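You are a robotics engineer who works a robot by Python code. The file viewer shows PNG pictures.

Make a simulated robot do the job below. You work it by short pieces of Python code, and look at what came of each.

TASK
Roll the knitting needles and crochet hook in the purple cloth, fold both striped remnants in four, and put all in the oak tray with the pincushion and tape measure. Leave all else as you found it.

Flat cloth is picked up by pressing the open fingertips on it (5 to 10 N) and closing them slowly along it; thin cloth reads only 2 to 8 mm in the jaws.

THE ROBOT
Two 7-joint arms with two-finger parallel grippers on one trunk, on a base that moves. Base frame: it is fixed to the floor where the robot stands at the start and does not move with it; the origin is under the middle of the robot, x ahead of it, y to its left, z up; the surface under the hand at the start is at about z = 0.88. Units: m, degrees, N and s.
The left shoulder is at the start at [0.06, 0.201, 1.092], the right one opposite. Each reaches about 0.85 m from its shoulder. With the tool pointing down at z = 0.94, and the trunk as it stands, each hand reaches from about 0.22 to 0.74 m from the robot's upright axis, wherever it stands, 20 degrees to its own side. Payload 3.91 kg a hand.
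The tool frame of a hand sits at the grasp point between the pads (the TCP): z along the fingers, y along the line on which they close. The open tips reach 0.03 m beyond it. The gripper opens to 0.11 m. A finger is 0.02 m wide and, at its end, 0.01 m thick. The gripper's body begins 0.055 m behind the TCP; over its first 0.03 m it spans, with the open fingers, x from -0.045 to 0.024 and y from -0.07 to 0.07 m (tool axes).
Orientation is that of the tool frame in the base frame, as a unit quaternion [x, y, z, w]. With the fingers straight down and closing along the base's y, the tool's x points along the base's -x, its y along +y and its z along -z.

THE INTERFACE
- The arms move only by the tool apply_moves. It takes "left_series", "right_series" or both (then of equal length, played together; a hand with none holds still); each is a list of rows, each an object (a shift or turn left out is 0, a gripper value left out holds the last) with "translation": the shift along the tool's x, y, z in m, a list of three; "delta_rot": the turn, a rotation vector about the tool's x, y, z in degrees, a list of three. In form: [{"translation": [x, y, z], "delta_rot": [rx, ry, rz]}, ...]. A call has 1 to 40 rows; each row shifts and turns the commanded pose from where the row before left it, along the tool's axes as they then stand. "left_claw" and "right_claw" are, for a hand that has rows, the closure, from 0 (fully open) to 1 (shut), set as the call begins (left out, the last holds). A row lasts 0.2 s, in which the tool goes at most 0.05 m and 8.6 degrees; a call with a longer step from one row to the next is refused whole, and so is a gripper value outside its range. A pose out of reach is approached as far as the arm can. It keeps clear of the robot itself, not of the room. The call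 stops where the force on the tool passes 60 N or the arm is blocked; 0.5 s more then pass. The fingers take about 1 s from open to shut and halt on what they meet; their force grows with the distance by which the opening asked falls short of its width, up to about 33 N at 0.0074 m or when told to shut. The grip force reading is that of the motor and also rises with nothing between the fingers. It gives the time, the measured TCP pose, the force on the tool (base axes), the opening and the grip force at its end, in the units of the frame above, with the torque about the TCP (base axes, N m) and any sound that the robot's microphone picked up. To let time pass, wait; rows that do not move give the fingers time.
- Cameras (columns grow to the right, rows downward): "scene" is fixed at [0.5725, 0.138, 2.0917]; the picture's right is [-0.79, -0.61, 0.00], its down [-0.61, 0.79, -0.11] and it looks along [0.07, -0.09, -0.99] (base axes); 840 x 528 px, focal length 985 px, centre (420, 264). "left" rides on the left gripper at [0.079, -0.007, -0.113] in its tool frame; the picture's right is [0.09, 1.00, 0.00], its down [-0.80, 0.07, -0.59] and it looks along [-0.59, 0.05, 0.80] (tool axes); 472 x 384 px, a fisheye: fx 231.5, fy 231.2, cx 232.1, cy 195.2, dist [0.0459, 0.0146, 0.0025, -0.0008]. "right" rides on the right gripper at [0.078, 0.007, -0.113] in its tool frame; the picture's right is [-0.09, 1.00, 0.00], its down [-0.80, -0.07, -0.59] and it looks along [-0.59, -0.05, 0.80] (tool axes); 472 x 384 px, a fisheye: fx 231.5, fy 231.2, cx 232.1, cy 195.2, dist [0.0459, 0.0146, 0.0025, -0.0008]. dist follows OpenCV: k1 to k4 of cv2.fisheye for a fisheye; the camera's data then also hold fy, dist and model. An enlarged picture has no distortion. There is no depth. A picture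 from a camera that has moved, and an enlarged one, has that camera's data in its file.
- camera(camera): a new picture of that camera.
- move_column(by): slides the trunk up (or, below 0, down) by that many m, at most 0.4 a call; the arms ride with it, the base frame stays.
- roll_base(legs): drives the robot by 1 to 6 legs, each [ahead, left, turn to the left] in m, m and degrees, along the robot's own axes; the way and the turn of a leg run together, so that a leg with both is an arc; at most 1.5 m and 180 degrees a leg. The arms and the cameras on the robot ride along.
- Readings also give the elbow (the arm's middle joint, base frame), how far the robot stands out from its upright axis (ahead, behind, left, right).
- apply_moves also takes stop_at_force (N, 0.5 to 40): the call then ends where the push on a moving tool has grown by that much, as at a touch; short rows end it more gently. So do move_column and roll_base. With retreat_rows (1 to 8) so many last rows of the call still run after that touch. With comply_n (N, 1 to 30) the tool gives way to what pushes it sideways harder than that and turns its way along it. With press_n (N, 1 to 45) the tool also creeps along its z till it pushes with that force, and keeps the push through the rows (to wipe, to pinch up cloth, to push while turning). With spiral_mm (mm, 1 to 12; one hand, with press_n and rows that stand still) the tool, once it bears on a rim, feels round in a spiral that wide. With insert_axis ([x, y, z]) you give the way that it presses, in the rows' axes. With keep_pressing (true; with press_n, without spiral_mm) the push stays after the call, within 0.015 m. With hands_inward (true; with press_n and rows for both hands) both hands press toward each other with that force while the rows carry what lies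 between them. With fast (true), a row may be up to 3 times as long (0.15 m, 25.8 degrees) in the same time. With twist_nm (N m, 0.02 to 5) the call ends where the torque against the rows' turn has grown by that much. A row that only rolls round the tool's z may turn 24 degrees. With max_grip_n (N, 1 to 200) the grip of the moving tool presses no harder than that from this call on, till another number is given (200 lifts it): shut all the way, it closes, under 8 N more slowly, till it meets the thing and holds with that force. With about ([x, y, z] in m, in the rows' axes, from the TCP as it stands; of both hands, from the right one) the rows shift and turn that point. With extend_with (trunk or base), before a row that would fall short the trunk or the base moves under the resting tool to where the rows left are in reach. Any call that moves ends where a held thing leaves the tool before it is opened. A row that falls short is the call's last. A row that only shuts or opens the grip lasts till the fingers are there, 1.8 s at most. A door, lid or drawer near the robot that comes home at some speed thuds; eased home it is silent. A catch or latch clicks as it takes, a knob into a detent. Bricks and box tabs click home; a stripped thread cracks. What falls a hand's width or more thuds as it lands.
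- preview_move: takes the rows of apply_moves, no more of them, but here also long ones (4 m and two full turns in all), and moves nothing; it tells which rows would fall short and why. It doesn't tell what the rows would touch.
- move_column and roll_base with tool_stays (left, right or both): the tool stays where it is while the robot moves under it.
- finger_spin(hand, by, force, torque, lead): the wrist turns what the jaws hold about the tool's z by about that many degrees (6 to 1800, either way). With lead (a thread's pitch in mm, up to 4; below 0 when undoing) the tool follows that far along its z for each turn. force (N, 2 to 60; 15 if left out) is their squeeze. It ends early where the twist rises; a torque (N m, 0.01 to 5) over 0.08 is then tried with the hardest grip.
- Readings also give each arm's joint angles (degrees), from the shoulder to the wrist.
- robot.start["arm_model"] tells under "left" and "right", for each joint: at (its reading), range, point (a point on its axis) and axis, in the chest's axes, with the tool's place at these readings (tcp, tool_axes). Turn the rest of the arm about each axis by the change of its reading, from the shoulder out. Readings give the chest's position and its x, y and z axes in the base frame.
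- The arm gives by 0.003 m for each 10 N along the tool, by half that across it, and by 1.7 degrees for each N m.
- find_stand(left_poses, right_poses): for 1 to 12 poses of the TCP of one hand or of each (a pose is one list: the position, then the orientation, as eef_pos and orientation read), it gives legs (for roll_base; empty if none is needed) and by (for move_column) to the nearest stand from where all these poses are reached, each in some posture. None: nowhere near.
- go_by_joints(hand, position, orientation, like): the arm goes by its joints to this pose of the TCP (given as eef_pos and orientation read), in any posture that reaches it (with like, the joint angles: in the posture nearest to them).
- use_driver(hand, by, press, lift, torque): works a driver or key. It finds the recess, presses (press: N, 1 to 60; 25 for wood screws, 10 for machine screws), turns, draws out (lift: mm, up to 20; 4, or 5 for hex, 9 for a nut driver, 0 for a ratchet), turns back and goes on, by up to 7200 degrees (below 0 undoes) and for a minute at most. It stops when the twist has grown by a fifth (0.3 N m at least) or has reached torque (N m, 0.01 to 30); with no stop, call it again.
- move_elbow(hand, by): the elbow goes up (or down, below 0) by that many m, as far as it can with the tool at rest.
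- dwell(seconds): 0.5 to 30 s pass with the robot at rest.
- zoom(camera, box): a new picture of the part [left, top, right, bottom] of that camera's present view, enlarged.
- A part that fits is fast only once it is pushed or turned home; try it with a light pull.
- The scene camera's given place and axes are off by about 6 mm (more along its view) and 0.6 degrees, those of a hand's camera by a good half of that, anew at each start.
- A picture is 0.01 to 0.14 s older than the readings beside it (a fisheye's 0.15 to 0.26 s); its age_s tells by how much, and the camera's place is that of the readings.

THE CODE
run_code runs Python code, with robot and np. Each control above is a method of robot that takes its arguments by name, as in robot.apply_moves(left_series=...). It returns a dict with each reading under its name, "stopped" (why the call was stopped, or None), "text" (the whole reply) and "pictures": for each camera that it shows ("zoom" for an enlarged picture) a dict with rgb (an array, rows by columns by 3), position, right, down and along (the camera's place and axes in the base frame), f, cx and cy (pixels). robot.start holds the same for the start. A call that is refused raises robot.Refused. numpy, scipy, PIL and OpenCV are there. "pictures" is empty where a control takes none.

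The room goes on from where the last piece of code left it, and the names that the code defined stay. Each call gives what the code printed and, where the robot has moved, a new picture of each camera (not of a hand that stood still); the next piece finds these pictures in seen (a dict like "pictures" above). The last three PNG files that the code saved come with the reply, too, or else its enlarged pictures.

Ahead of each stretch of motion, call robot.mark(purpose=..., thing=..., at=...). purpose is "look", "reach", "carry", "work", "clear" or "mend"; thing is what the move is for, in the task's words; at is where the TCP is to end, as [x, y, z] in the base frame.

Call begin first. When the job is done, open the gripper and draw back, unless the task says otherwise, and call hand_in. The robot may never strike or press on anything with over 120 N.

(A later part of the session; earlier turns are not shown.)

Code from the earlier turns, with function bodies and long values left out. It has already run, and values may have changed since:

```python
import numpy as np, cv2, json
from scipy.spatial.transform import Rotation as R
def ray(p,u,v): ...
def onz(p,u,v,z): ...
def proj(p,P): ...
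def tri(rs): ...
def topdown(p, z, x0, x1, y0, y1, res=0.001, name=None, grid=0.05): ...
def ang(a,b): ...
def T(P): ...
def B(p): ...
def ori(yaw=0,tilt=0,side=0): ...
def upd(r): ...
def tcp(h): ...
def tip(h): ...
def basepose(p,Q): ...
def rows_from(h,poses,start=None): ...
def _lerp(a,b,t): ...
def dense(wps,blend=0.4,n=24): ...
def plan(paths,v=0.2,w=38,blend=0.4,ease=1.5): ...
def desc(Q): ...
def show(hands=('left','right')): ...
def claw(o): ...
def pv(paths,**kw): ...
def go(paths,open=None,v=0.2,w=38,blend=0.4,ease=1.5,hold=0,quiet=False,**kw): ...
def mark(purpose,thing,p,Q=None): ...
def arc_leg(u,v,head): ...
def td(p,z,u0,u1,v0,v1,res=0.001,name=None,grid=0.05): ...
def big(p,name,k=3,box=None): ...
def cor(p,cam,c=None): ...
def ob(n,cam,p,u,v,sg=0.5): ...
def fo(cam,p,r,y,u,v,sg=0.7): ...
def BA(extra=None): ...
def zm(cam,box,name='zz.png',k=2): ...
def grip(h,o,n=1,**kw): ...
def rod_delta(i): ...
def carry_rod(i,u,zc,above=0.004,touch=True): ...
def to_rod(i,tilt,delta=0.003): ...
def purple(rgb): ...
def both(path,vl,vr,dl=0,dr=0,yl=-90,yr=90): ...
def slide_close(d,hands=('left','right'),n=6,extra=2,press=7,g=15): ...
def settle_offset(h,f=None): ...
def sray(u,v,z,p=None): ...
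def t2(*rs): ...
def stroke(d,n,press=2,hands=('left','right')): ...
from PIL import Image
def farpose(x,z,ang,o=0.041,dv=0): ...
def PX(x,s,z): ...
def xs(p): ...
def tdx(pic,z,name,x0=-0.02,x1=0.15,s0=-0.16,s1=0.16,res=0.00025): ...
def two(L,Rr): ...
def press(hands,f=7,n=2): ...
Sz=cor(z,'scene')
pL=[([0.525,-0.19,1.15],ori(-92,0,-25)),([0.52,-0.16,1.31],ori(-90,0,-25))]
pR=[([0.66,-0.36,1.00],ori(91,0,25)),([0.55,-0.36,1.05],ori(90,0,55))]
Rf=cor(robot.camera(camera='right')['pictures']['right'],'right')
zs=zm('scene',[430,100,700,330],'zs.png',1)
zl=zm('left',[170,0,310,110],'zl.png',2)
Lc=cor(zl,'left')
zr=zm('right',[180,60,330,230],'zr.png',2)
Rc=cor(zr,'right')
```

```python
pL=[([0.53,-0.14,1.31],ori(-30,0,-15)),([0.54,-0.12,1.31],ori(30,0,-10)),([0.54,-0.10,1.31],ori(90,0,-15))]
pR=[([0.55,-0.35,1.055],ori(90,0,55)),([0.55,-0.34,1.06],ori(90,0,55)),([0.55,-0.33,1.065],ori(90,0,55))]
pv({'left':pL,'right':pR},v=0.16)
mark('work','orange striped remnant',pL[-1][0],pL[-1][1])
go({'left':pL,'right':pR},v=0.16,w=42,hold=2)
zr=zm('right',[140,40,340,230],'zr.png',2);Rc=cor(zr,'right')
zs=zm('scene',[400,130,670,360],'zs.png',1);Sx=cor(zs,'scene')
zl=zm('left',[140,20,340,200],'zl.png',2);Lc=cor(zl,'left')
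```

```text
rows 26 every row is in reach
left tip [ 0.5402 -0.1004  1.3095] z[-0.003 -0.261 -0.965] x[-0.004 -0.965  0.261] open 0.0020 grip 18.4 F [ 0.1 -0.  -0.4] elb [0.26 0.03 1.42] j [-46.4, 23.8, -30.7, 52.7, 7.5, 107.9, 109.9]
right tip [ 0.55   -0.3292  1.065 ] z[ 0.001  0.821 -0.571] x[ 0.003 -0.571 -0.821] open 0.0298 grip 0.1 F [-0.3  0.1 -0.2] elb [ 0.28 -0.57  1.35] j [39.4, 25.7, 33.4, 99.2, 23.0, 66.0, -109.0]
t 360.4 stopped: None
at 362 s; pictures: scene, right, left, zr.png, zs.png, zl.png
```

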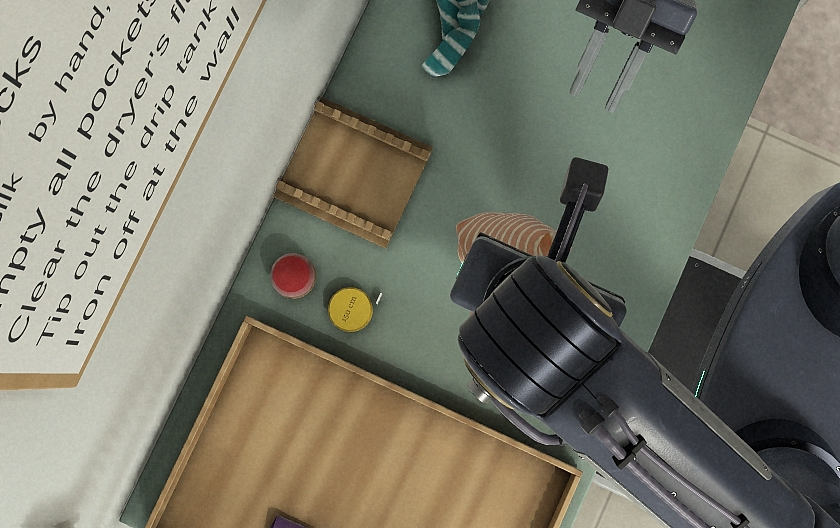

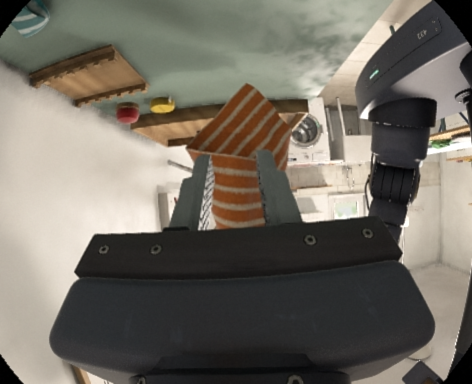

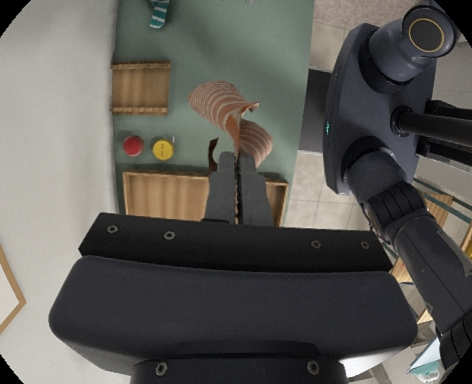

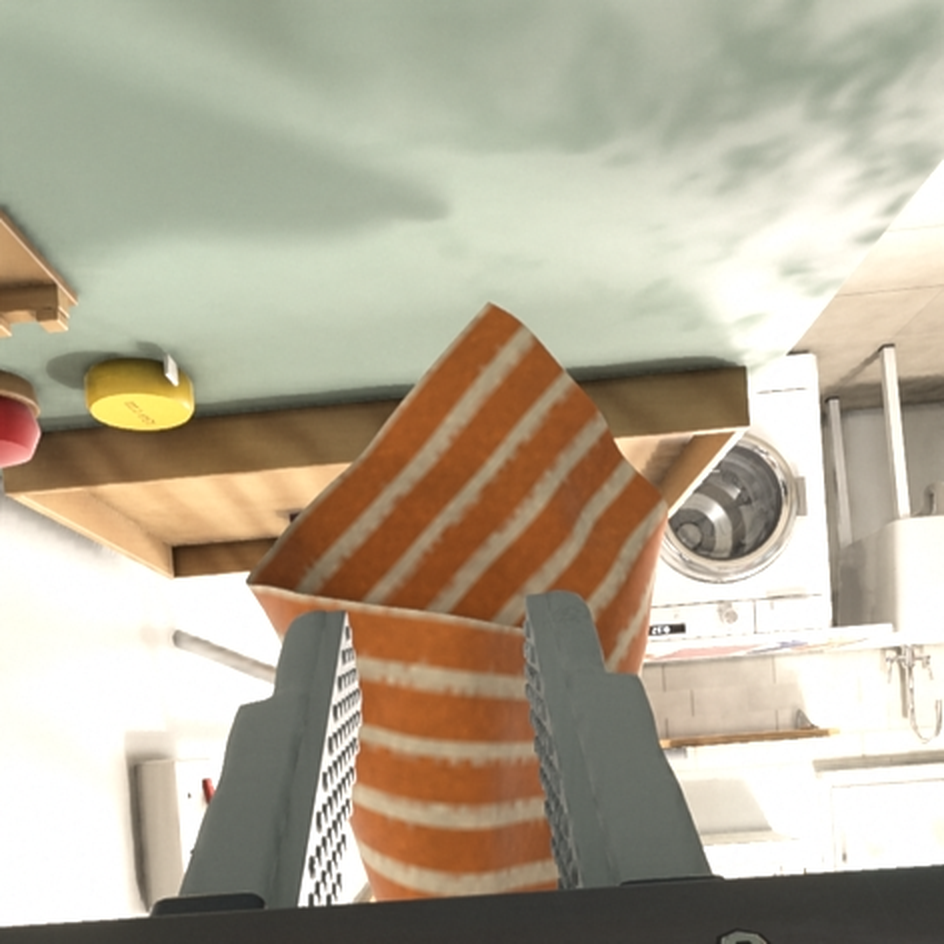

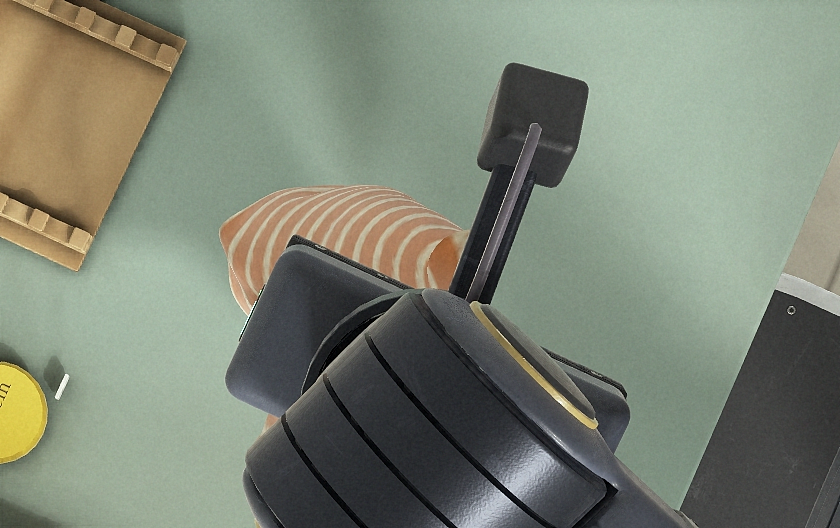

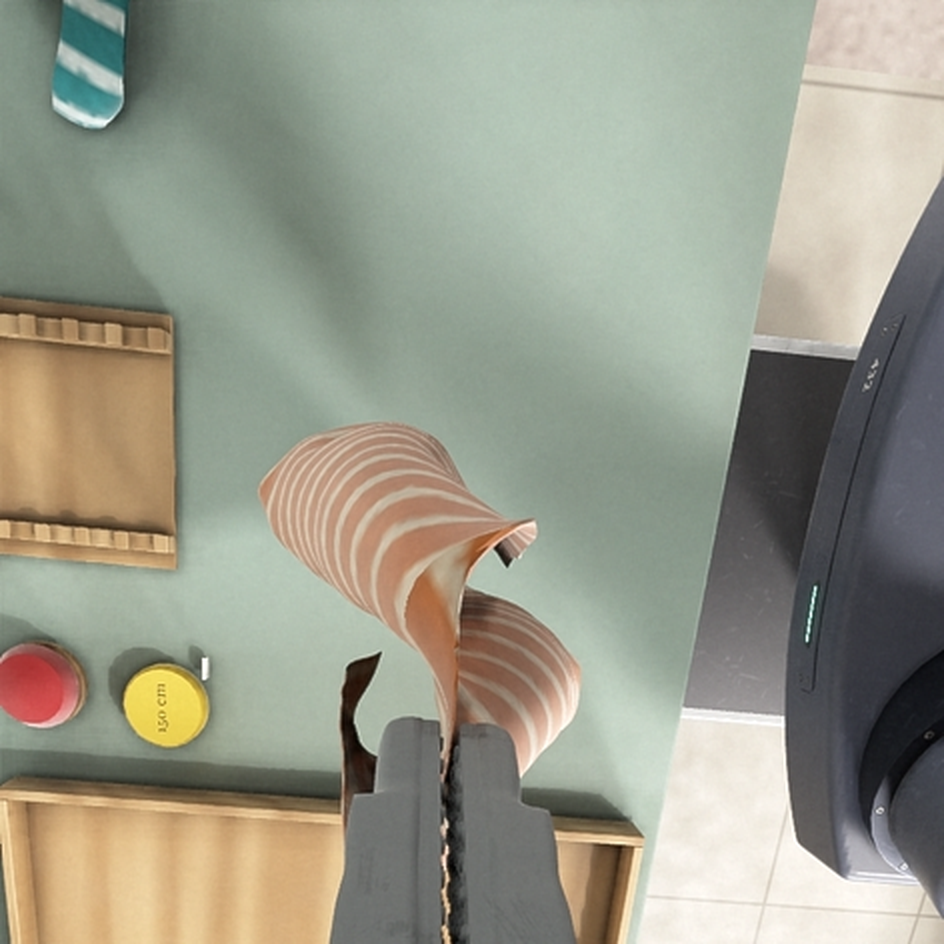

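```python
print(robot.start['arm_model']['left']['range'])
print('fold',t2(ray(Rc,250/2,582/2),ray(Lc,260/2,492/2)),[T(onz(Lc,510/2,565/2,z)).round(3) for z in (1.0,1.03)],T(onz(Lc,535/2,525/2,1.1)))
pL=[([0.55,-0.09,1.31],ori(140,0,-10)),([0.55,-0.08,1.31],ori(185,0,-10))]
pv({'left':pL},v=0.16)
```

```text
[[-129.0, 129.0], [-84.0, 118.0], [-147.0, 147.0], [2.0, 152.0], [-164.0, 164.0], [-115.0, 115.0], [-172.0, 172.0]]
fold (array([ 0.6221, -0.1585,  1.0177]), [0.0002, 0.0002]) [array([ 0.496, -0.136,  1.   ]), array([ 0.499, -0.136,  1.03 ])] [ 0.499  -0.1533  1.1   ]
rows 14 left hand would fall short: row 12, 13 (row 12: joint 6, 7 at its end (1 is at the shoulder); short by 0.002 m and 4.0 degrees; another posture of the arm reaches the last pose; with extend_with the robot looks for a place from which the rows are in reach)
at 364 s; pictures: scene
```

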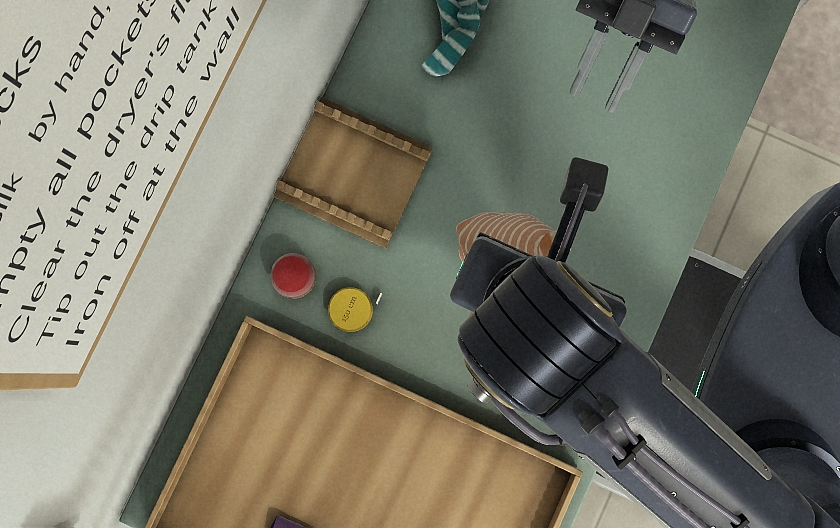

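```python
def aim(az,el,cam='down'):
    "fingers point at azimuth az (deg from +u toward +v), el degrees below level; jaws close level"
    a,e=np.radians(az),np.radians(el)
    z=np.array([np.cos(a)*np.cos(e),np.sin(a)*np.cos(e),-np.sin(e)])
    x=np.array([-np.cos(a)*np.sin(e),-np.sin(a)*np.sin(e),-np.cos(e)])*(1 if cam=='down' else -1)
    return R.from_matrix(np.stack([x,np.cross(z,x),z],1))
print((aim(90,35).inv()*ori(90,0,55)).magnitude())
pL=[([0.56,-0.09,1.315],ori(125,8,-12)),([0.58,-0.08,1.32],ori(160,12,-10))]
pR=[([0.55,-0.28,1.05],aim(75,25)),([0.555,-0.225,1.045],aim(58,15))]
pv({'left':pL,'right':pR},v=0.12)
```

```text
1.387778780781446e-16
rows 11 every row is in reach
at 364 s; pictures: scene
```

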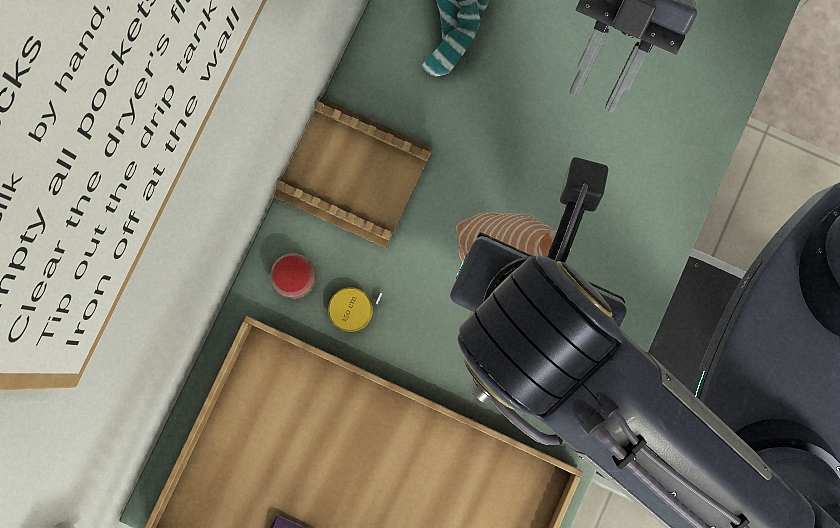

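```python
mark('reach','orange striped remnant',pR[-1][0],pR[-1][1])
go({'left':pL,'right':pR},open={'right':0.04},v=0.12,w=35,hold=2)
zr=zm('right',[140,40,340,230],'zr.png',2);Rc=cor(zr,'right')
zs=zm('scene',[400,130,670,360],'zs.png',1);Sx=cor(zs,'scene')
zl=zm('left',[130,20,350,220],'zl.png',2);Lc=cor(zl,'left')
```

```text
left tip [ 0.5805 -0.0799  1.3199] z[ 0.208 -0.168 -0.964] x[ 0.919 -0.303  0.251] open 0.0020 grip 18.9 F [-0.2  0.1 -0.2] elb [0.25 0.01 1.42] j [-57.0, 26.5, -50.4, 51.9, 8.1, 100.1, 172.7]
right tip [ 0.5545 -0.225   1.0443] z[ 0.509  0.821 -0.258] x[-0.142 -0.216 -0.966] open 0.0398 grip 0.0 F [-0.3 -0.6 -0.3] elb [ 0.29 -0.59  1.32] j [42.2, 31.2, 42.2, 131.0, 101.6, 30.1, -170.2]
t 367.2 stopped: None
at 369 s; pictures: scene, right, left, zr.png, zs.png, zl.png
```

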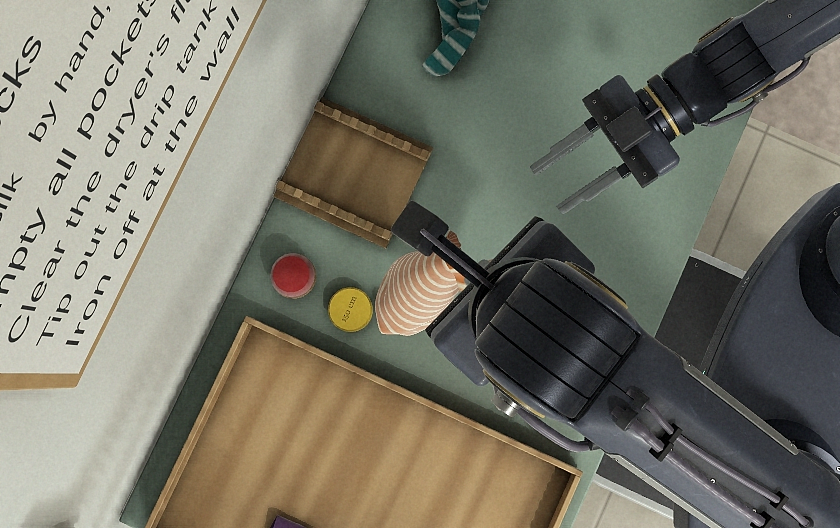

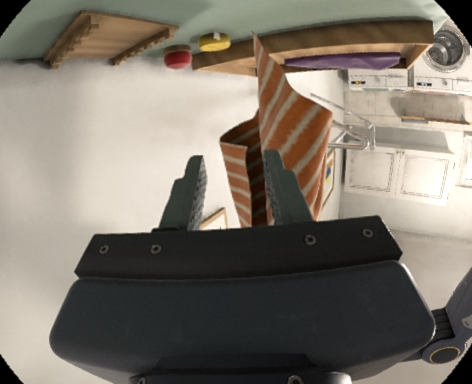

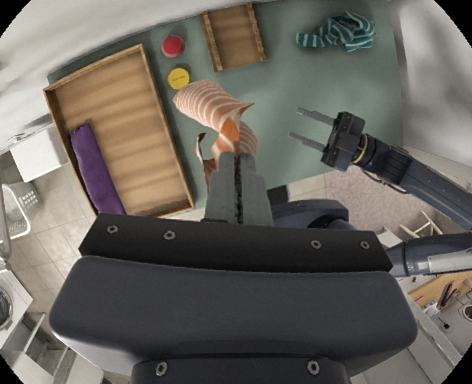

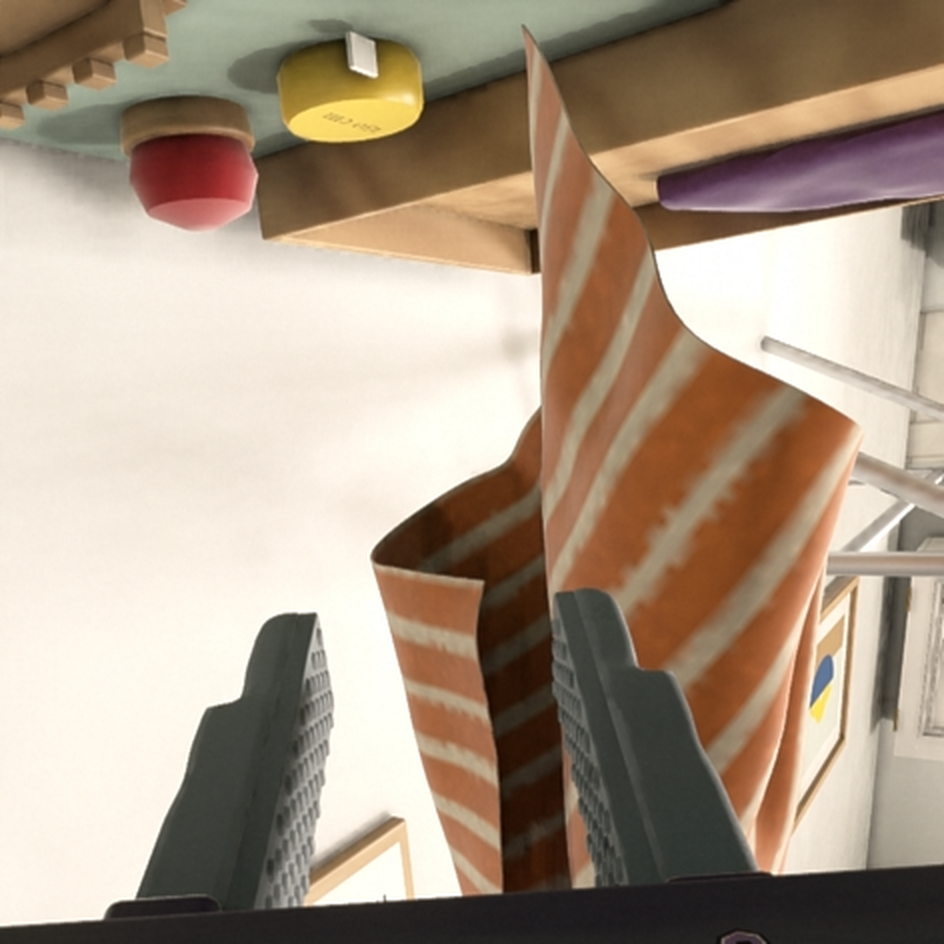

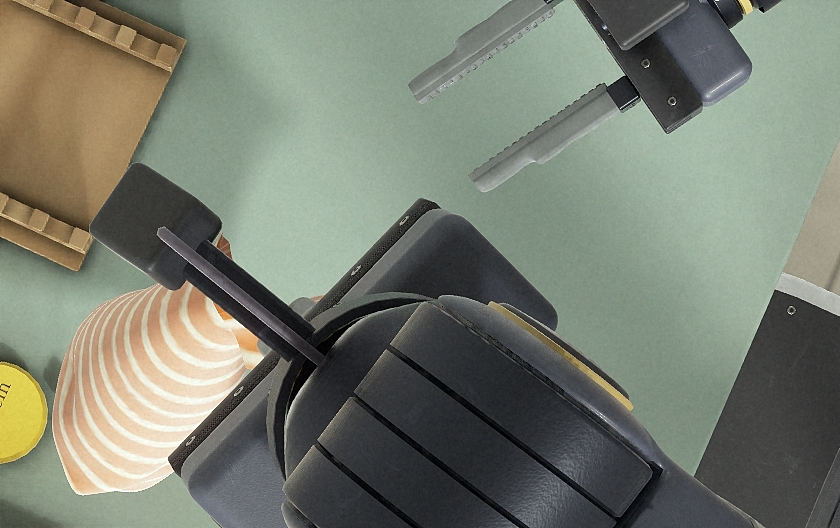

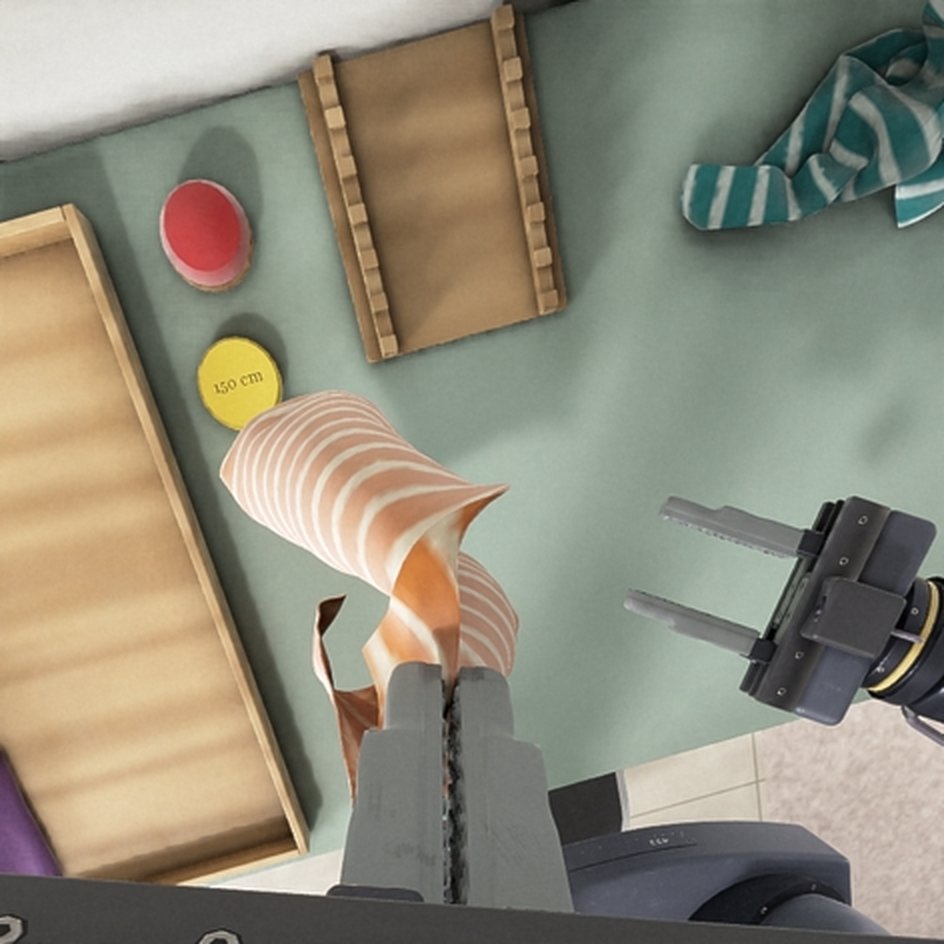

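```python
show()
```

```text
left tip [ 0.5805 -0.0799  1.3199] z[ 0.208 -0.168 -0.964] x[ 0.919 -0.303  0.251] open 0.0020 grip 18.9 F [-0.2  0.1 -0.2] elb [0.25 0.01 1.42] j [-57.0, 26.5, -50.4, 51.9, 8.1, 100.1, 172.7]
right tip [ 0.5545 -0.225   1.0443] z[ 0.509  0.821 -0.258] x[-0.142 -0.216 -0.966] open 0.0398 grip 0.0 F [-0.3 -0.6 -0.3] elb [ 0.29 -0.59  1.32] j [42.2, 31.2, 42.2, 131.0, 101.6, 30.1, -170.2]
t 367.2 stopped: None
at 369 s; pictures: none, as the robot has not moved
```

```python
ps=robot.camera(camera='scene')['pictures']['scene']
pl_=robot.camera(camera='left')['pictures']['left']
pr_=robot.camera(camera='right')['pictures']['right']
big(ps,'s.png',2);big(pl_,'l.png',3);big(pr_,'r.png',3)
```

```text
at 369 s; pictures: s.png, l.png, r.png
```

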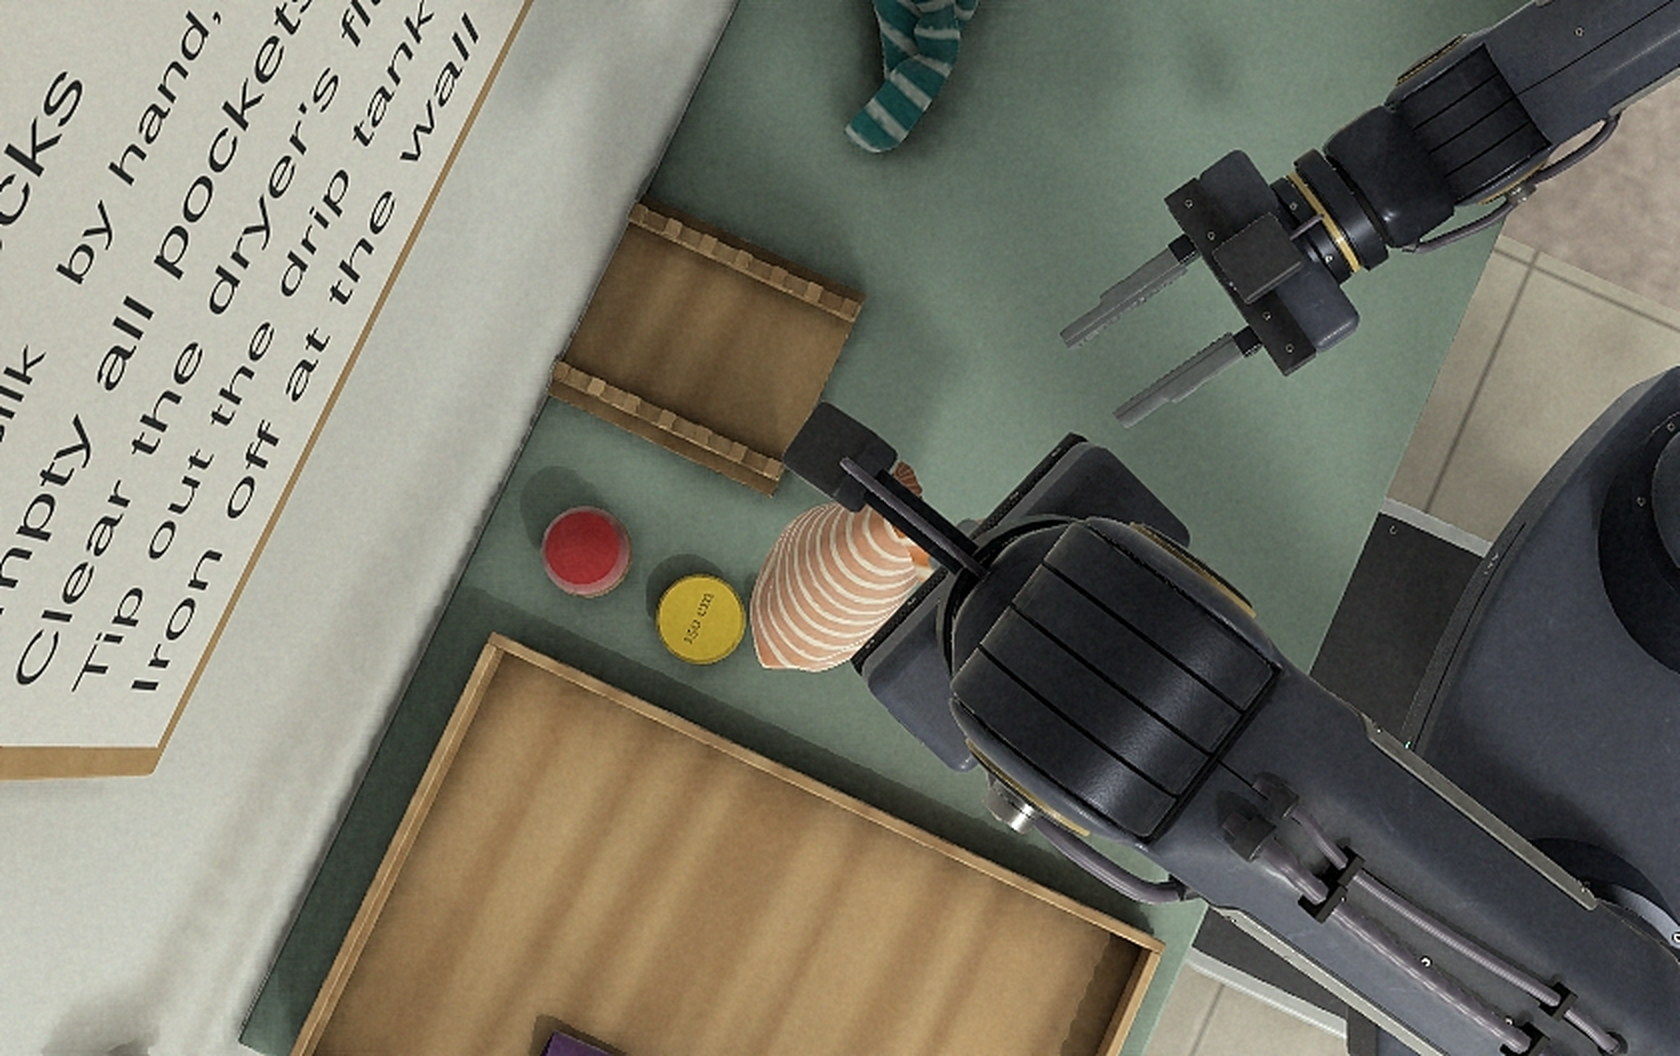

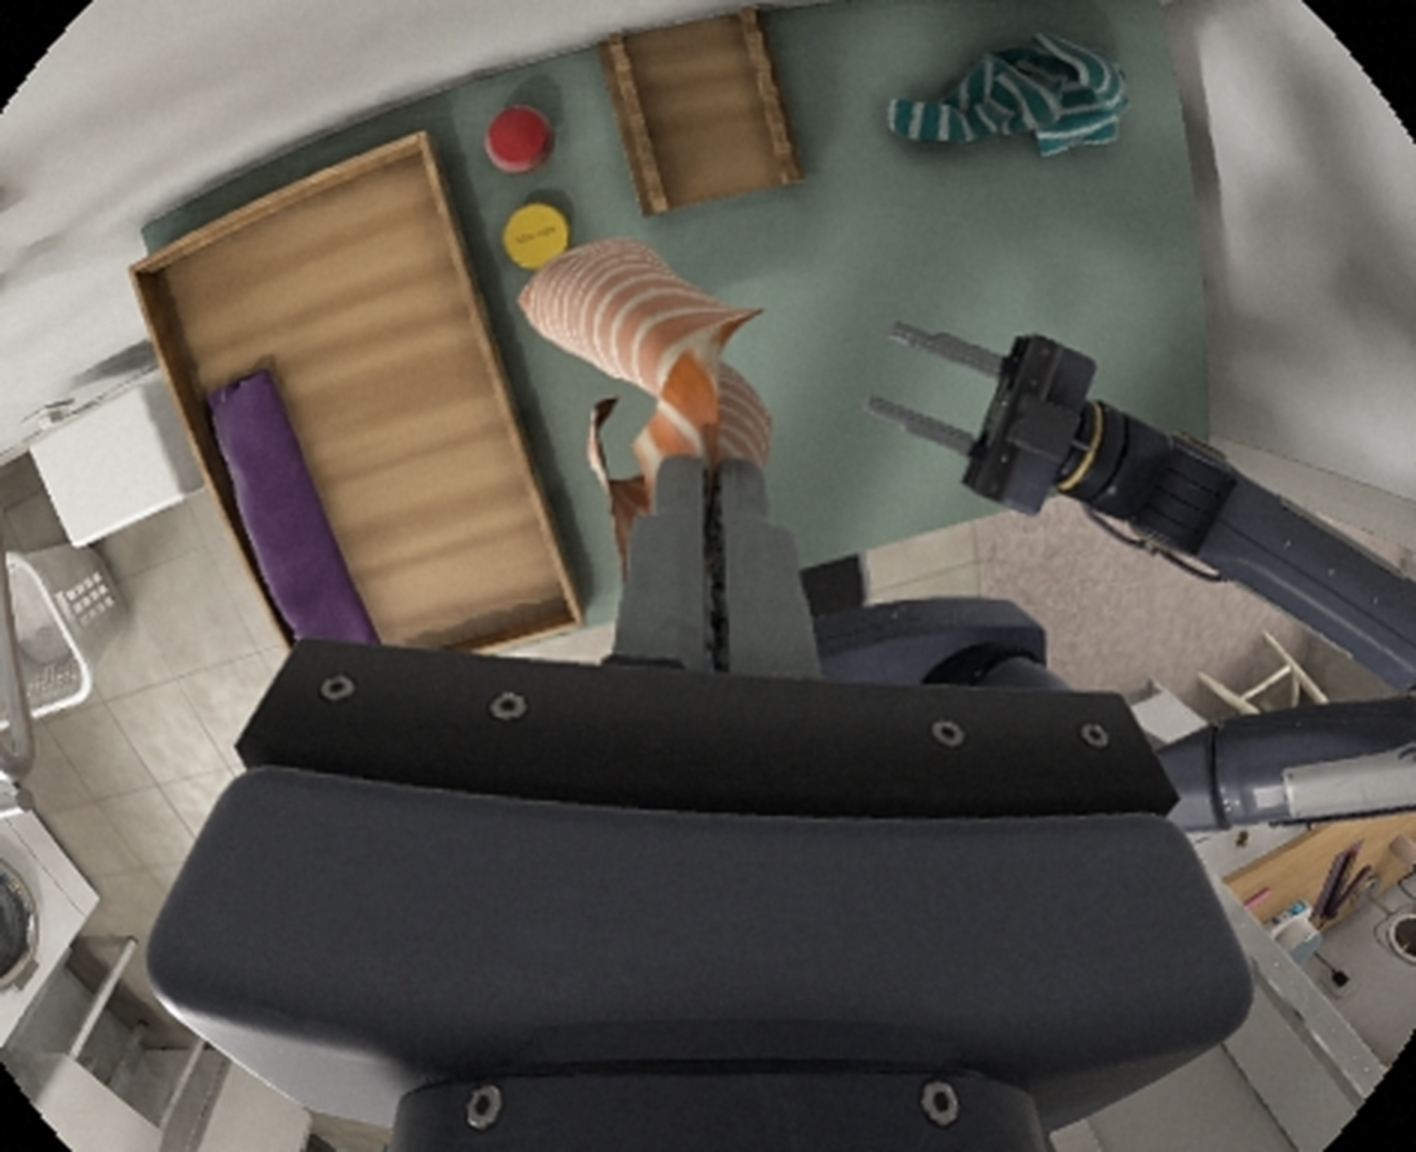

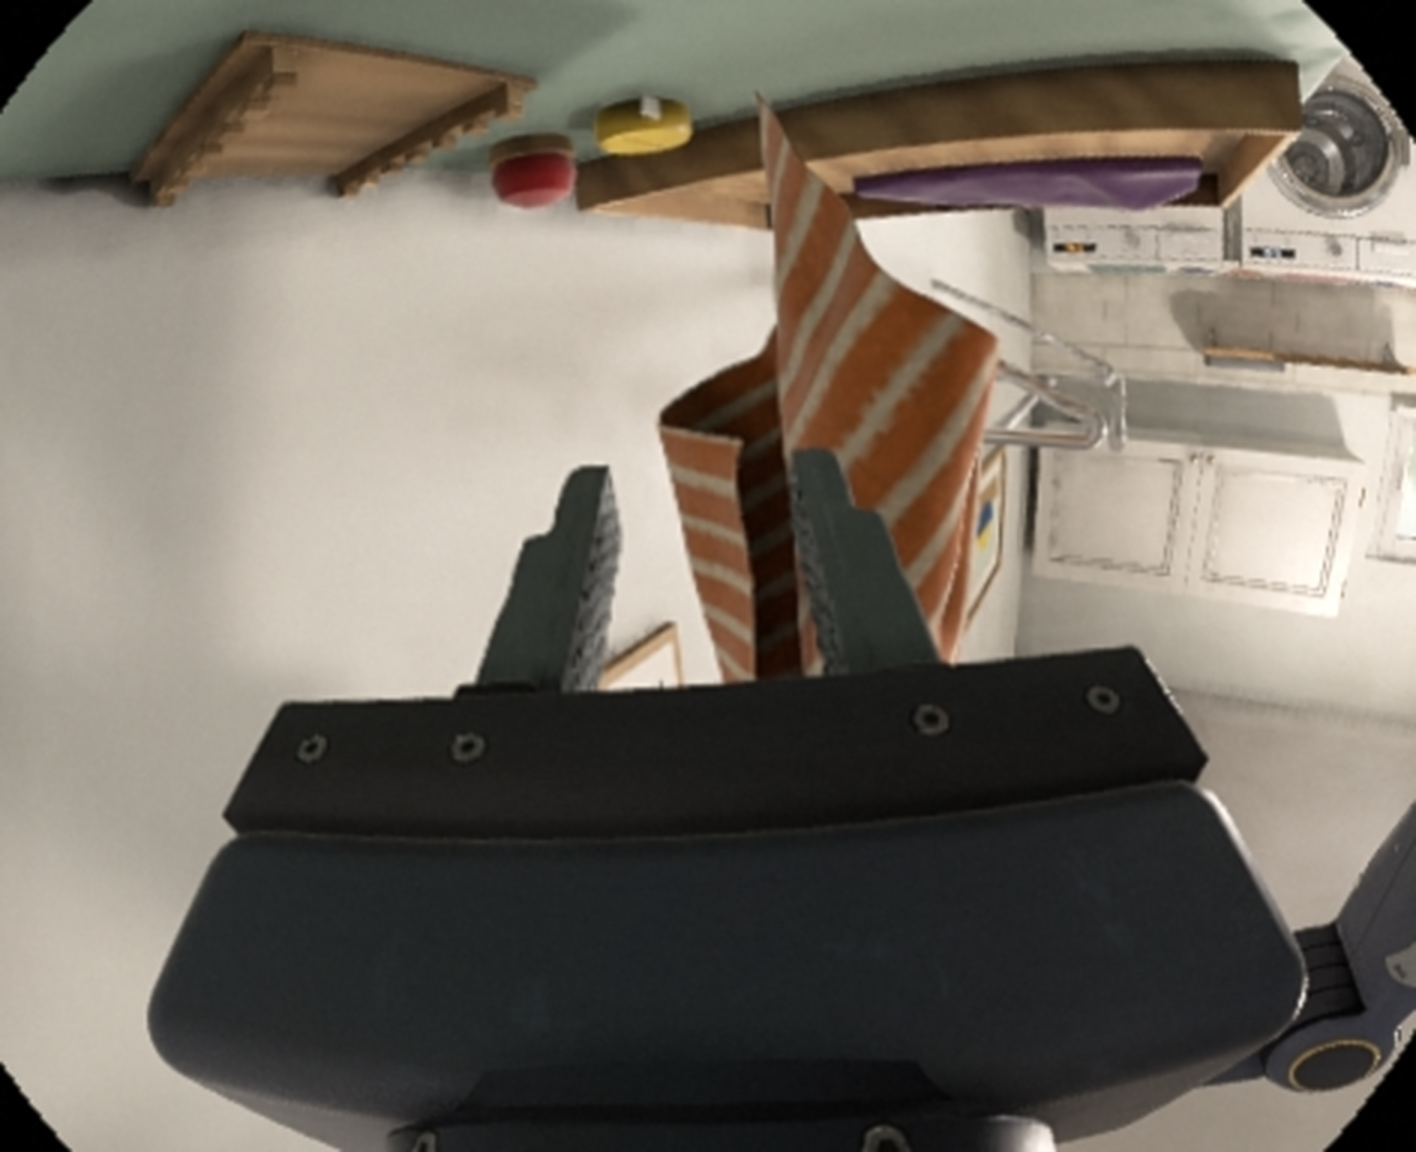

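```python
Sc=zm('scene',[420,210,490,270],'s.png',2)
Lc=zm('left',[195,70,285,150],'l.png',2)
Rc=zm('right',[200,100,300,200],'r.png',2)
rs=ray(cor(ps,'scene'),905/2,462/2);rl=ray(cor(pl_,'left'),762/3,311/3);rr=ray(cor(pr_,'right'),740/3,438/3)
print(t2(rs,rl),t2(rs,rr),t2(rl,rr))
```

```text
(array([ 0.6194, -0.1032,  1.3233]), [0.0014, 0.0014]) (array([ 0.6147, -0.1321,  1.0527]), [0.0156, 0.0156]) (array([ 0.5965, -0.154 ,  1.0467]), [0.0108, 0.0108])
at 369 s; pictures: s.png, l.png, r.png
```

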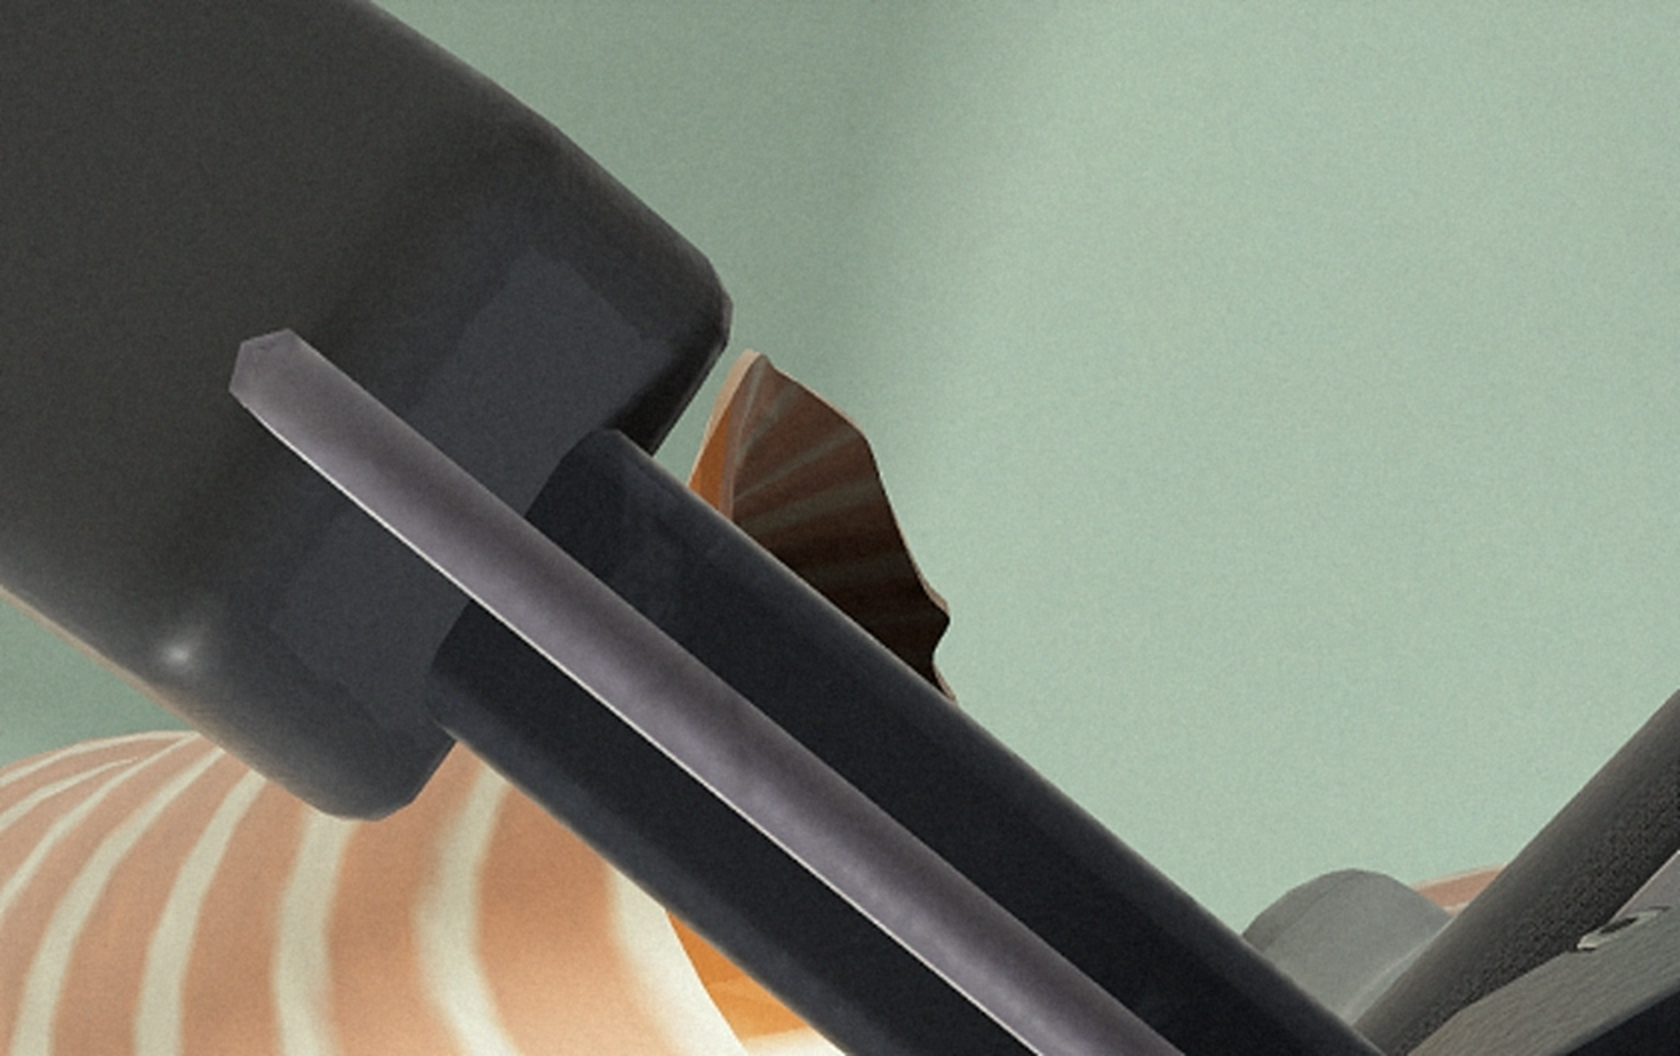

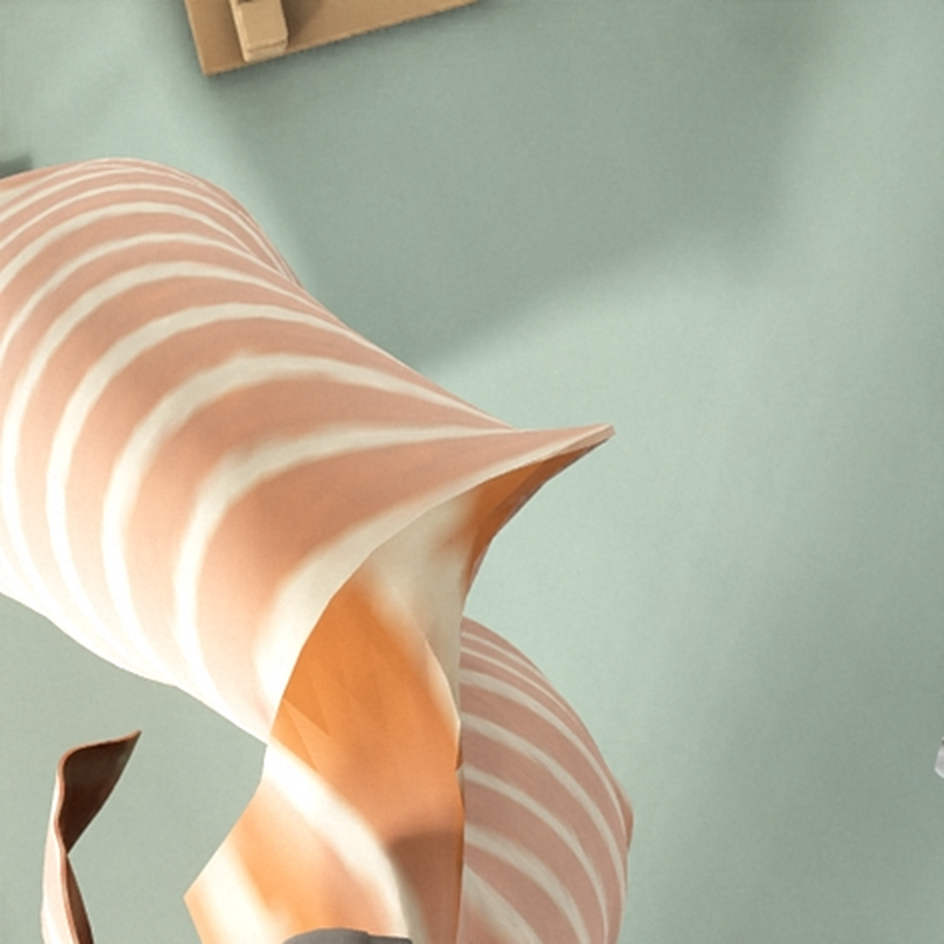

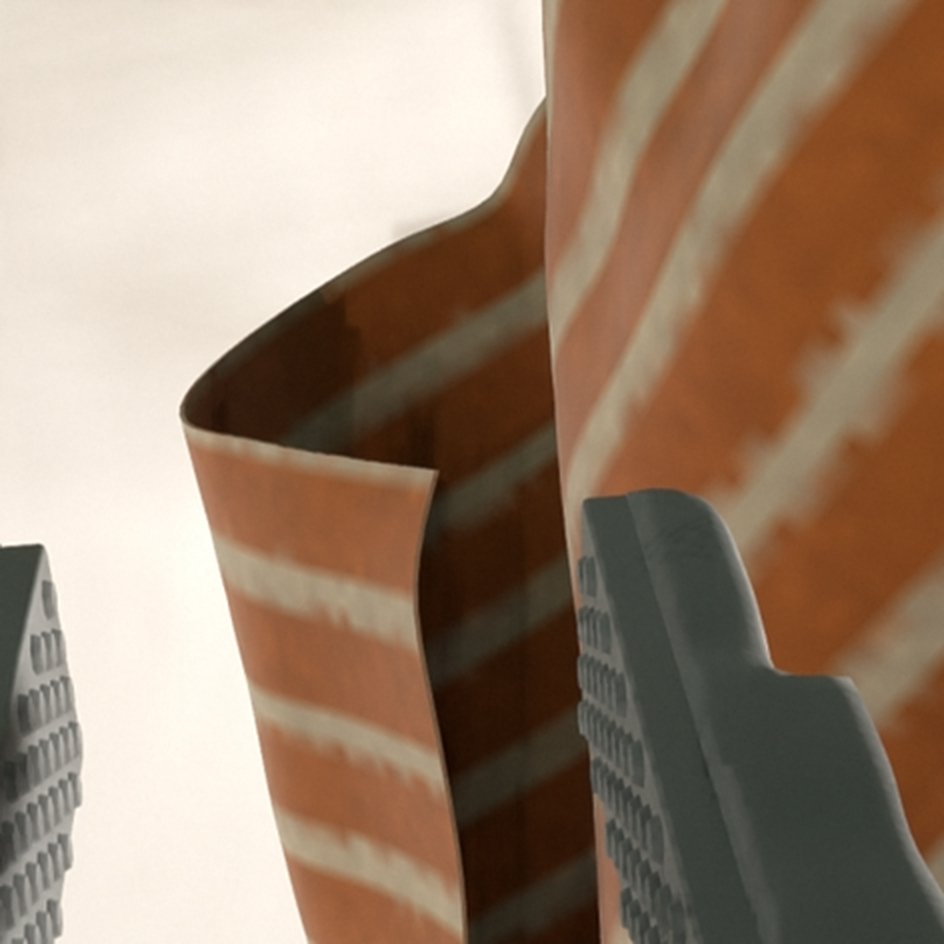

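```python
Rk=cor(Rc,'right');Sk=cor(Sc,'scene');Lk=cor(Lc,'left')
rr=ray(Rk,438/2,470/2)
for q in [(865,435),(905,550),(948,610),(935,665),(955,700)]:
    print(q,t2(rr,ray(Sk,q[0]/2,q[1]/2)))
for name,px in (('C4',(438,470)),('fold',(182,418))):
    o,d=ray(Rk,px[0]/2,px[1]/2)
    for s in np.arange(0.20,0.33,0.01):
        P=o+d*s
        print(name,round(s,2),T(P),'scene',np.round(proj(Sk,P)*2),'left',np.round(proj(Lk,P)*2))
```

```text
(865, 435) (array([ 0.6111, -0.1314,  1.0531]), [0.0133, 0.0133])
(905, 550) (array([ 0.6091, -0.128 ,  1.0531]), [0.0098, 0.0098])
(948, 610) (array([ 0.6071, -0.127 ,  1.0528]), [0.0076, 0.0076])
(935, 665) (array([ 0.6074, -0.1242,  1.0532]), [0.0064, 0.0064])
(955, 700) (array([ 0.6065, -0.1234,  1.0531]), [0.0052, 0.0052])
C4 0.2 [ 0.5663 -0.1825  1.0397] scene [2000.  199.] left [752. 616.]
C4 0.21 [ 0.5713 -0.174   1.0415] scene [1871.  287.] left [708. 603.]
C4 0.22 [ 0.5762 -0.1655  1.0433] scene [1741.  375.] left [662. 590.]
C4 0.23 [ 0.5811 -0.157   1.0451] scene [1612.  464.] left [616. 576.]
C4 0.24 [ 0.586  -0.1485  1.0468] scene [1481.  552.] left [570. 562.]
C4 0.25 [ 0.5909 -0.1399  1.0486] scene [1350.  642.] left [522. 547.]
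C4 0.26 [ 0.5959 -0.1314  1.0504] scene [1218.  731.] left [473. 533.]
C4 0.27 [ 0.6008 -0.1229  1.0522] scene [1086.  822.] left [424. 518.]
C4 0.28 [ 0.6057 -0.1144  1.054 ] scene [953. 912.] left [374. 503.]
C4 0.29 [ 0.6106 -0.1059  1.0558] scene [ 820. 1003.] left [322. 488.]
C4 0.3 [ 0.6155 -0.0973  1.0576] scene [ 686. 1094.] left [270. 472.]
C4 0.31 [ 0.6204 -0.0888  1.0594] scene [ 551. 1186.] left [217. 456.]
C4 0.32 [ 0.6254 -0.0803  1.0612] scene [ 416. 1278.] left [163. 440.]
fold 0.2 [ 0.587  -0.1949  1.0326] scene [1764. -103.] left [784. 489.]
fold 0.21 [ 0.593  -0.1869  1.0341] scene [1624.  -32.] left [742. 468.]
fold 0.22 [ 0.5989 -0.179   1.0355] scene [1484.   39.] left [698. 446.]
fold 0.23 [ 0.6049 -0.1711  1.037 ] scene [1343.  111.] left [654. 425.]
fold 0.24 [ 0.6108 -0.1632  1.0384] scene [1202.  183.] left [609. 402.]
fold 0.25 [ 0.6168 -0.1553  1.0398] scene [1060.  255.] left [563. 380.]
fold 0.26 [ 0.6227 -0.1474  1.0413] scene [918. 328.] left [516. 357.]
fold 0.27 [ 0.6287 -0.1395  1.0427] scene [775. 401.] left [468. 334.]
fold 0.28 [ 0.6346 -0.1316  1.0441] scene [631. 474.] left [420. 310.]
fold 0.29 [ 0.6406 -0.1237  1.0456] scene [488. 547.] left [370. 286.]
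fold 0.3 [ 0.6465 -0.1158  1.047 ] scene [343. 620.] left [320. 261.]
fold 0.31 [ 0.6525 -0.1079  1.0485] scene [198. 694.] left [269. 236.]
fold 0.32 [ 0.6584 -0.1     1.0499] scene [ 53. 768.] left [216. 210.]
at 369 s; pictures: none, as the robot has not moved
```

```python
print(Rk['f'])
im=cv2.resize(Rc['rgb'],None,fx=2,fy=2).copy()
imw=cv2.resize(pr_['rgb'],None,fx=3,fy=3).copy()
prk=cor(pr_,'right')
for q in [(865,435),(905,550),(948,610),(935,665),(955,700)]:
    o,d=ray(Sk,q[0]/2,q[1]/2)
    for z in np.arange(1.04,1.32,0.02):
        P=o+d*(z-o[2])/d[2]
        a=proj(Rk,P)*2;cv2.circle(im,(int(a[0]),int(a[1])),3,(0,255,0),-1)
        a=proj(prk,P)*3;cv2.circle(imw,(int(a[0]),int(a[1])),2,(0,255,0),-1)
    print(q,T(onz(Sk,q[0]/2,q[1]/2,1.1)),T(onz(Sk,q[0]/2,q[1]/2,1.2)))
Image.fromarray(imw).save('r.png')
a=td(cor(pl_,'left'),1.055,0.48,0.72,-0.24,0.02,res=0.0003,grid=0.02)
b=td(cor(ps,'scene'),1.055,0.48,0.72,-0.24,0.02,res=0.0003,grid=0.02)
for img in (a,b):
    for px,col in (((438,470),(0,255,0)),((182,418),(0,0,255)),((560,470),(255,0,0))):
        o,d=ray(Rk,px[0]/2,px[1]/2)
        for s in np.arange(0.2,0.36,0.01):
            P=T(o+d*s);cv2.circle(img,(int((0.02-P[1])/0.0003),int((0.72-P[0])/0.0003)),3,col,-1)
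Image.fromarray(np.hstack([a,b])).save('l.png')
```

```text
1013.9
(865, 435) [ 0.6212 -0.1319  1.1   ] [ 0.6182 -0.1179  1.2   ]
(905, 550) [ 0.6163 -0.1268  1.1   ] [ 0.6139 -0.1134  1.2   ]
(948, 610) [ 0.6126 -0.1247  1.1   ] [ 0.6106 -0.1115  1.2   ]
(935, 665) [ 0.612  -0.1215  1.1   ] [ 0.61   -0.1086  1.2   ]
(955, 700) [ 0.6101 -0.1202  1.1   ] [ 0.6083 -0.1074  1.2   ]
at 369 s; pictures: r.png, l.png
```

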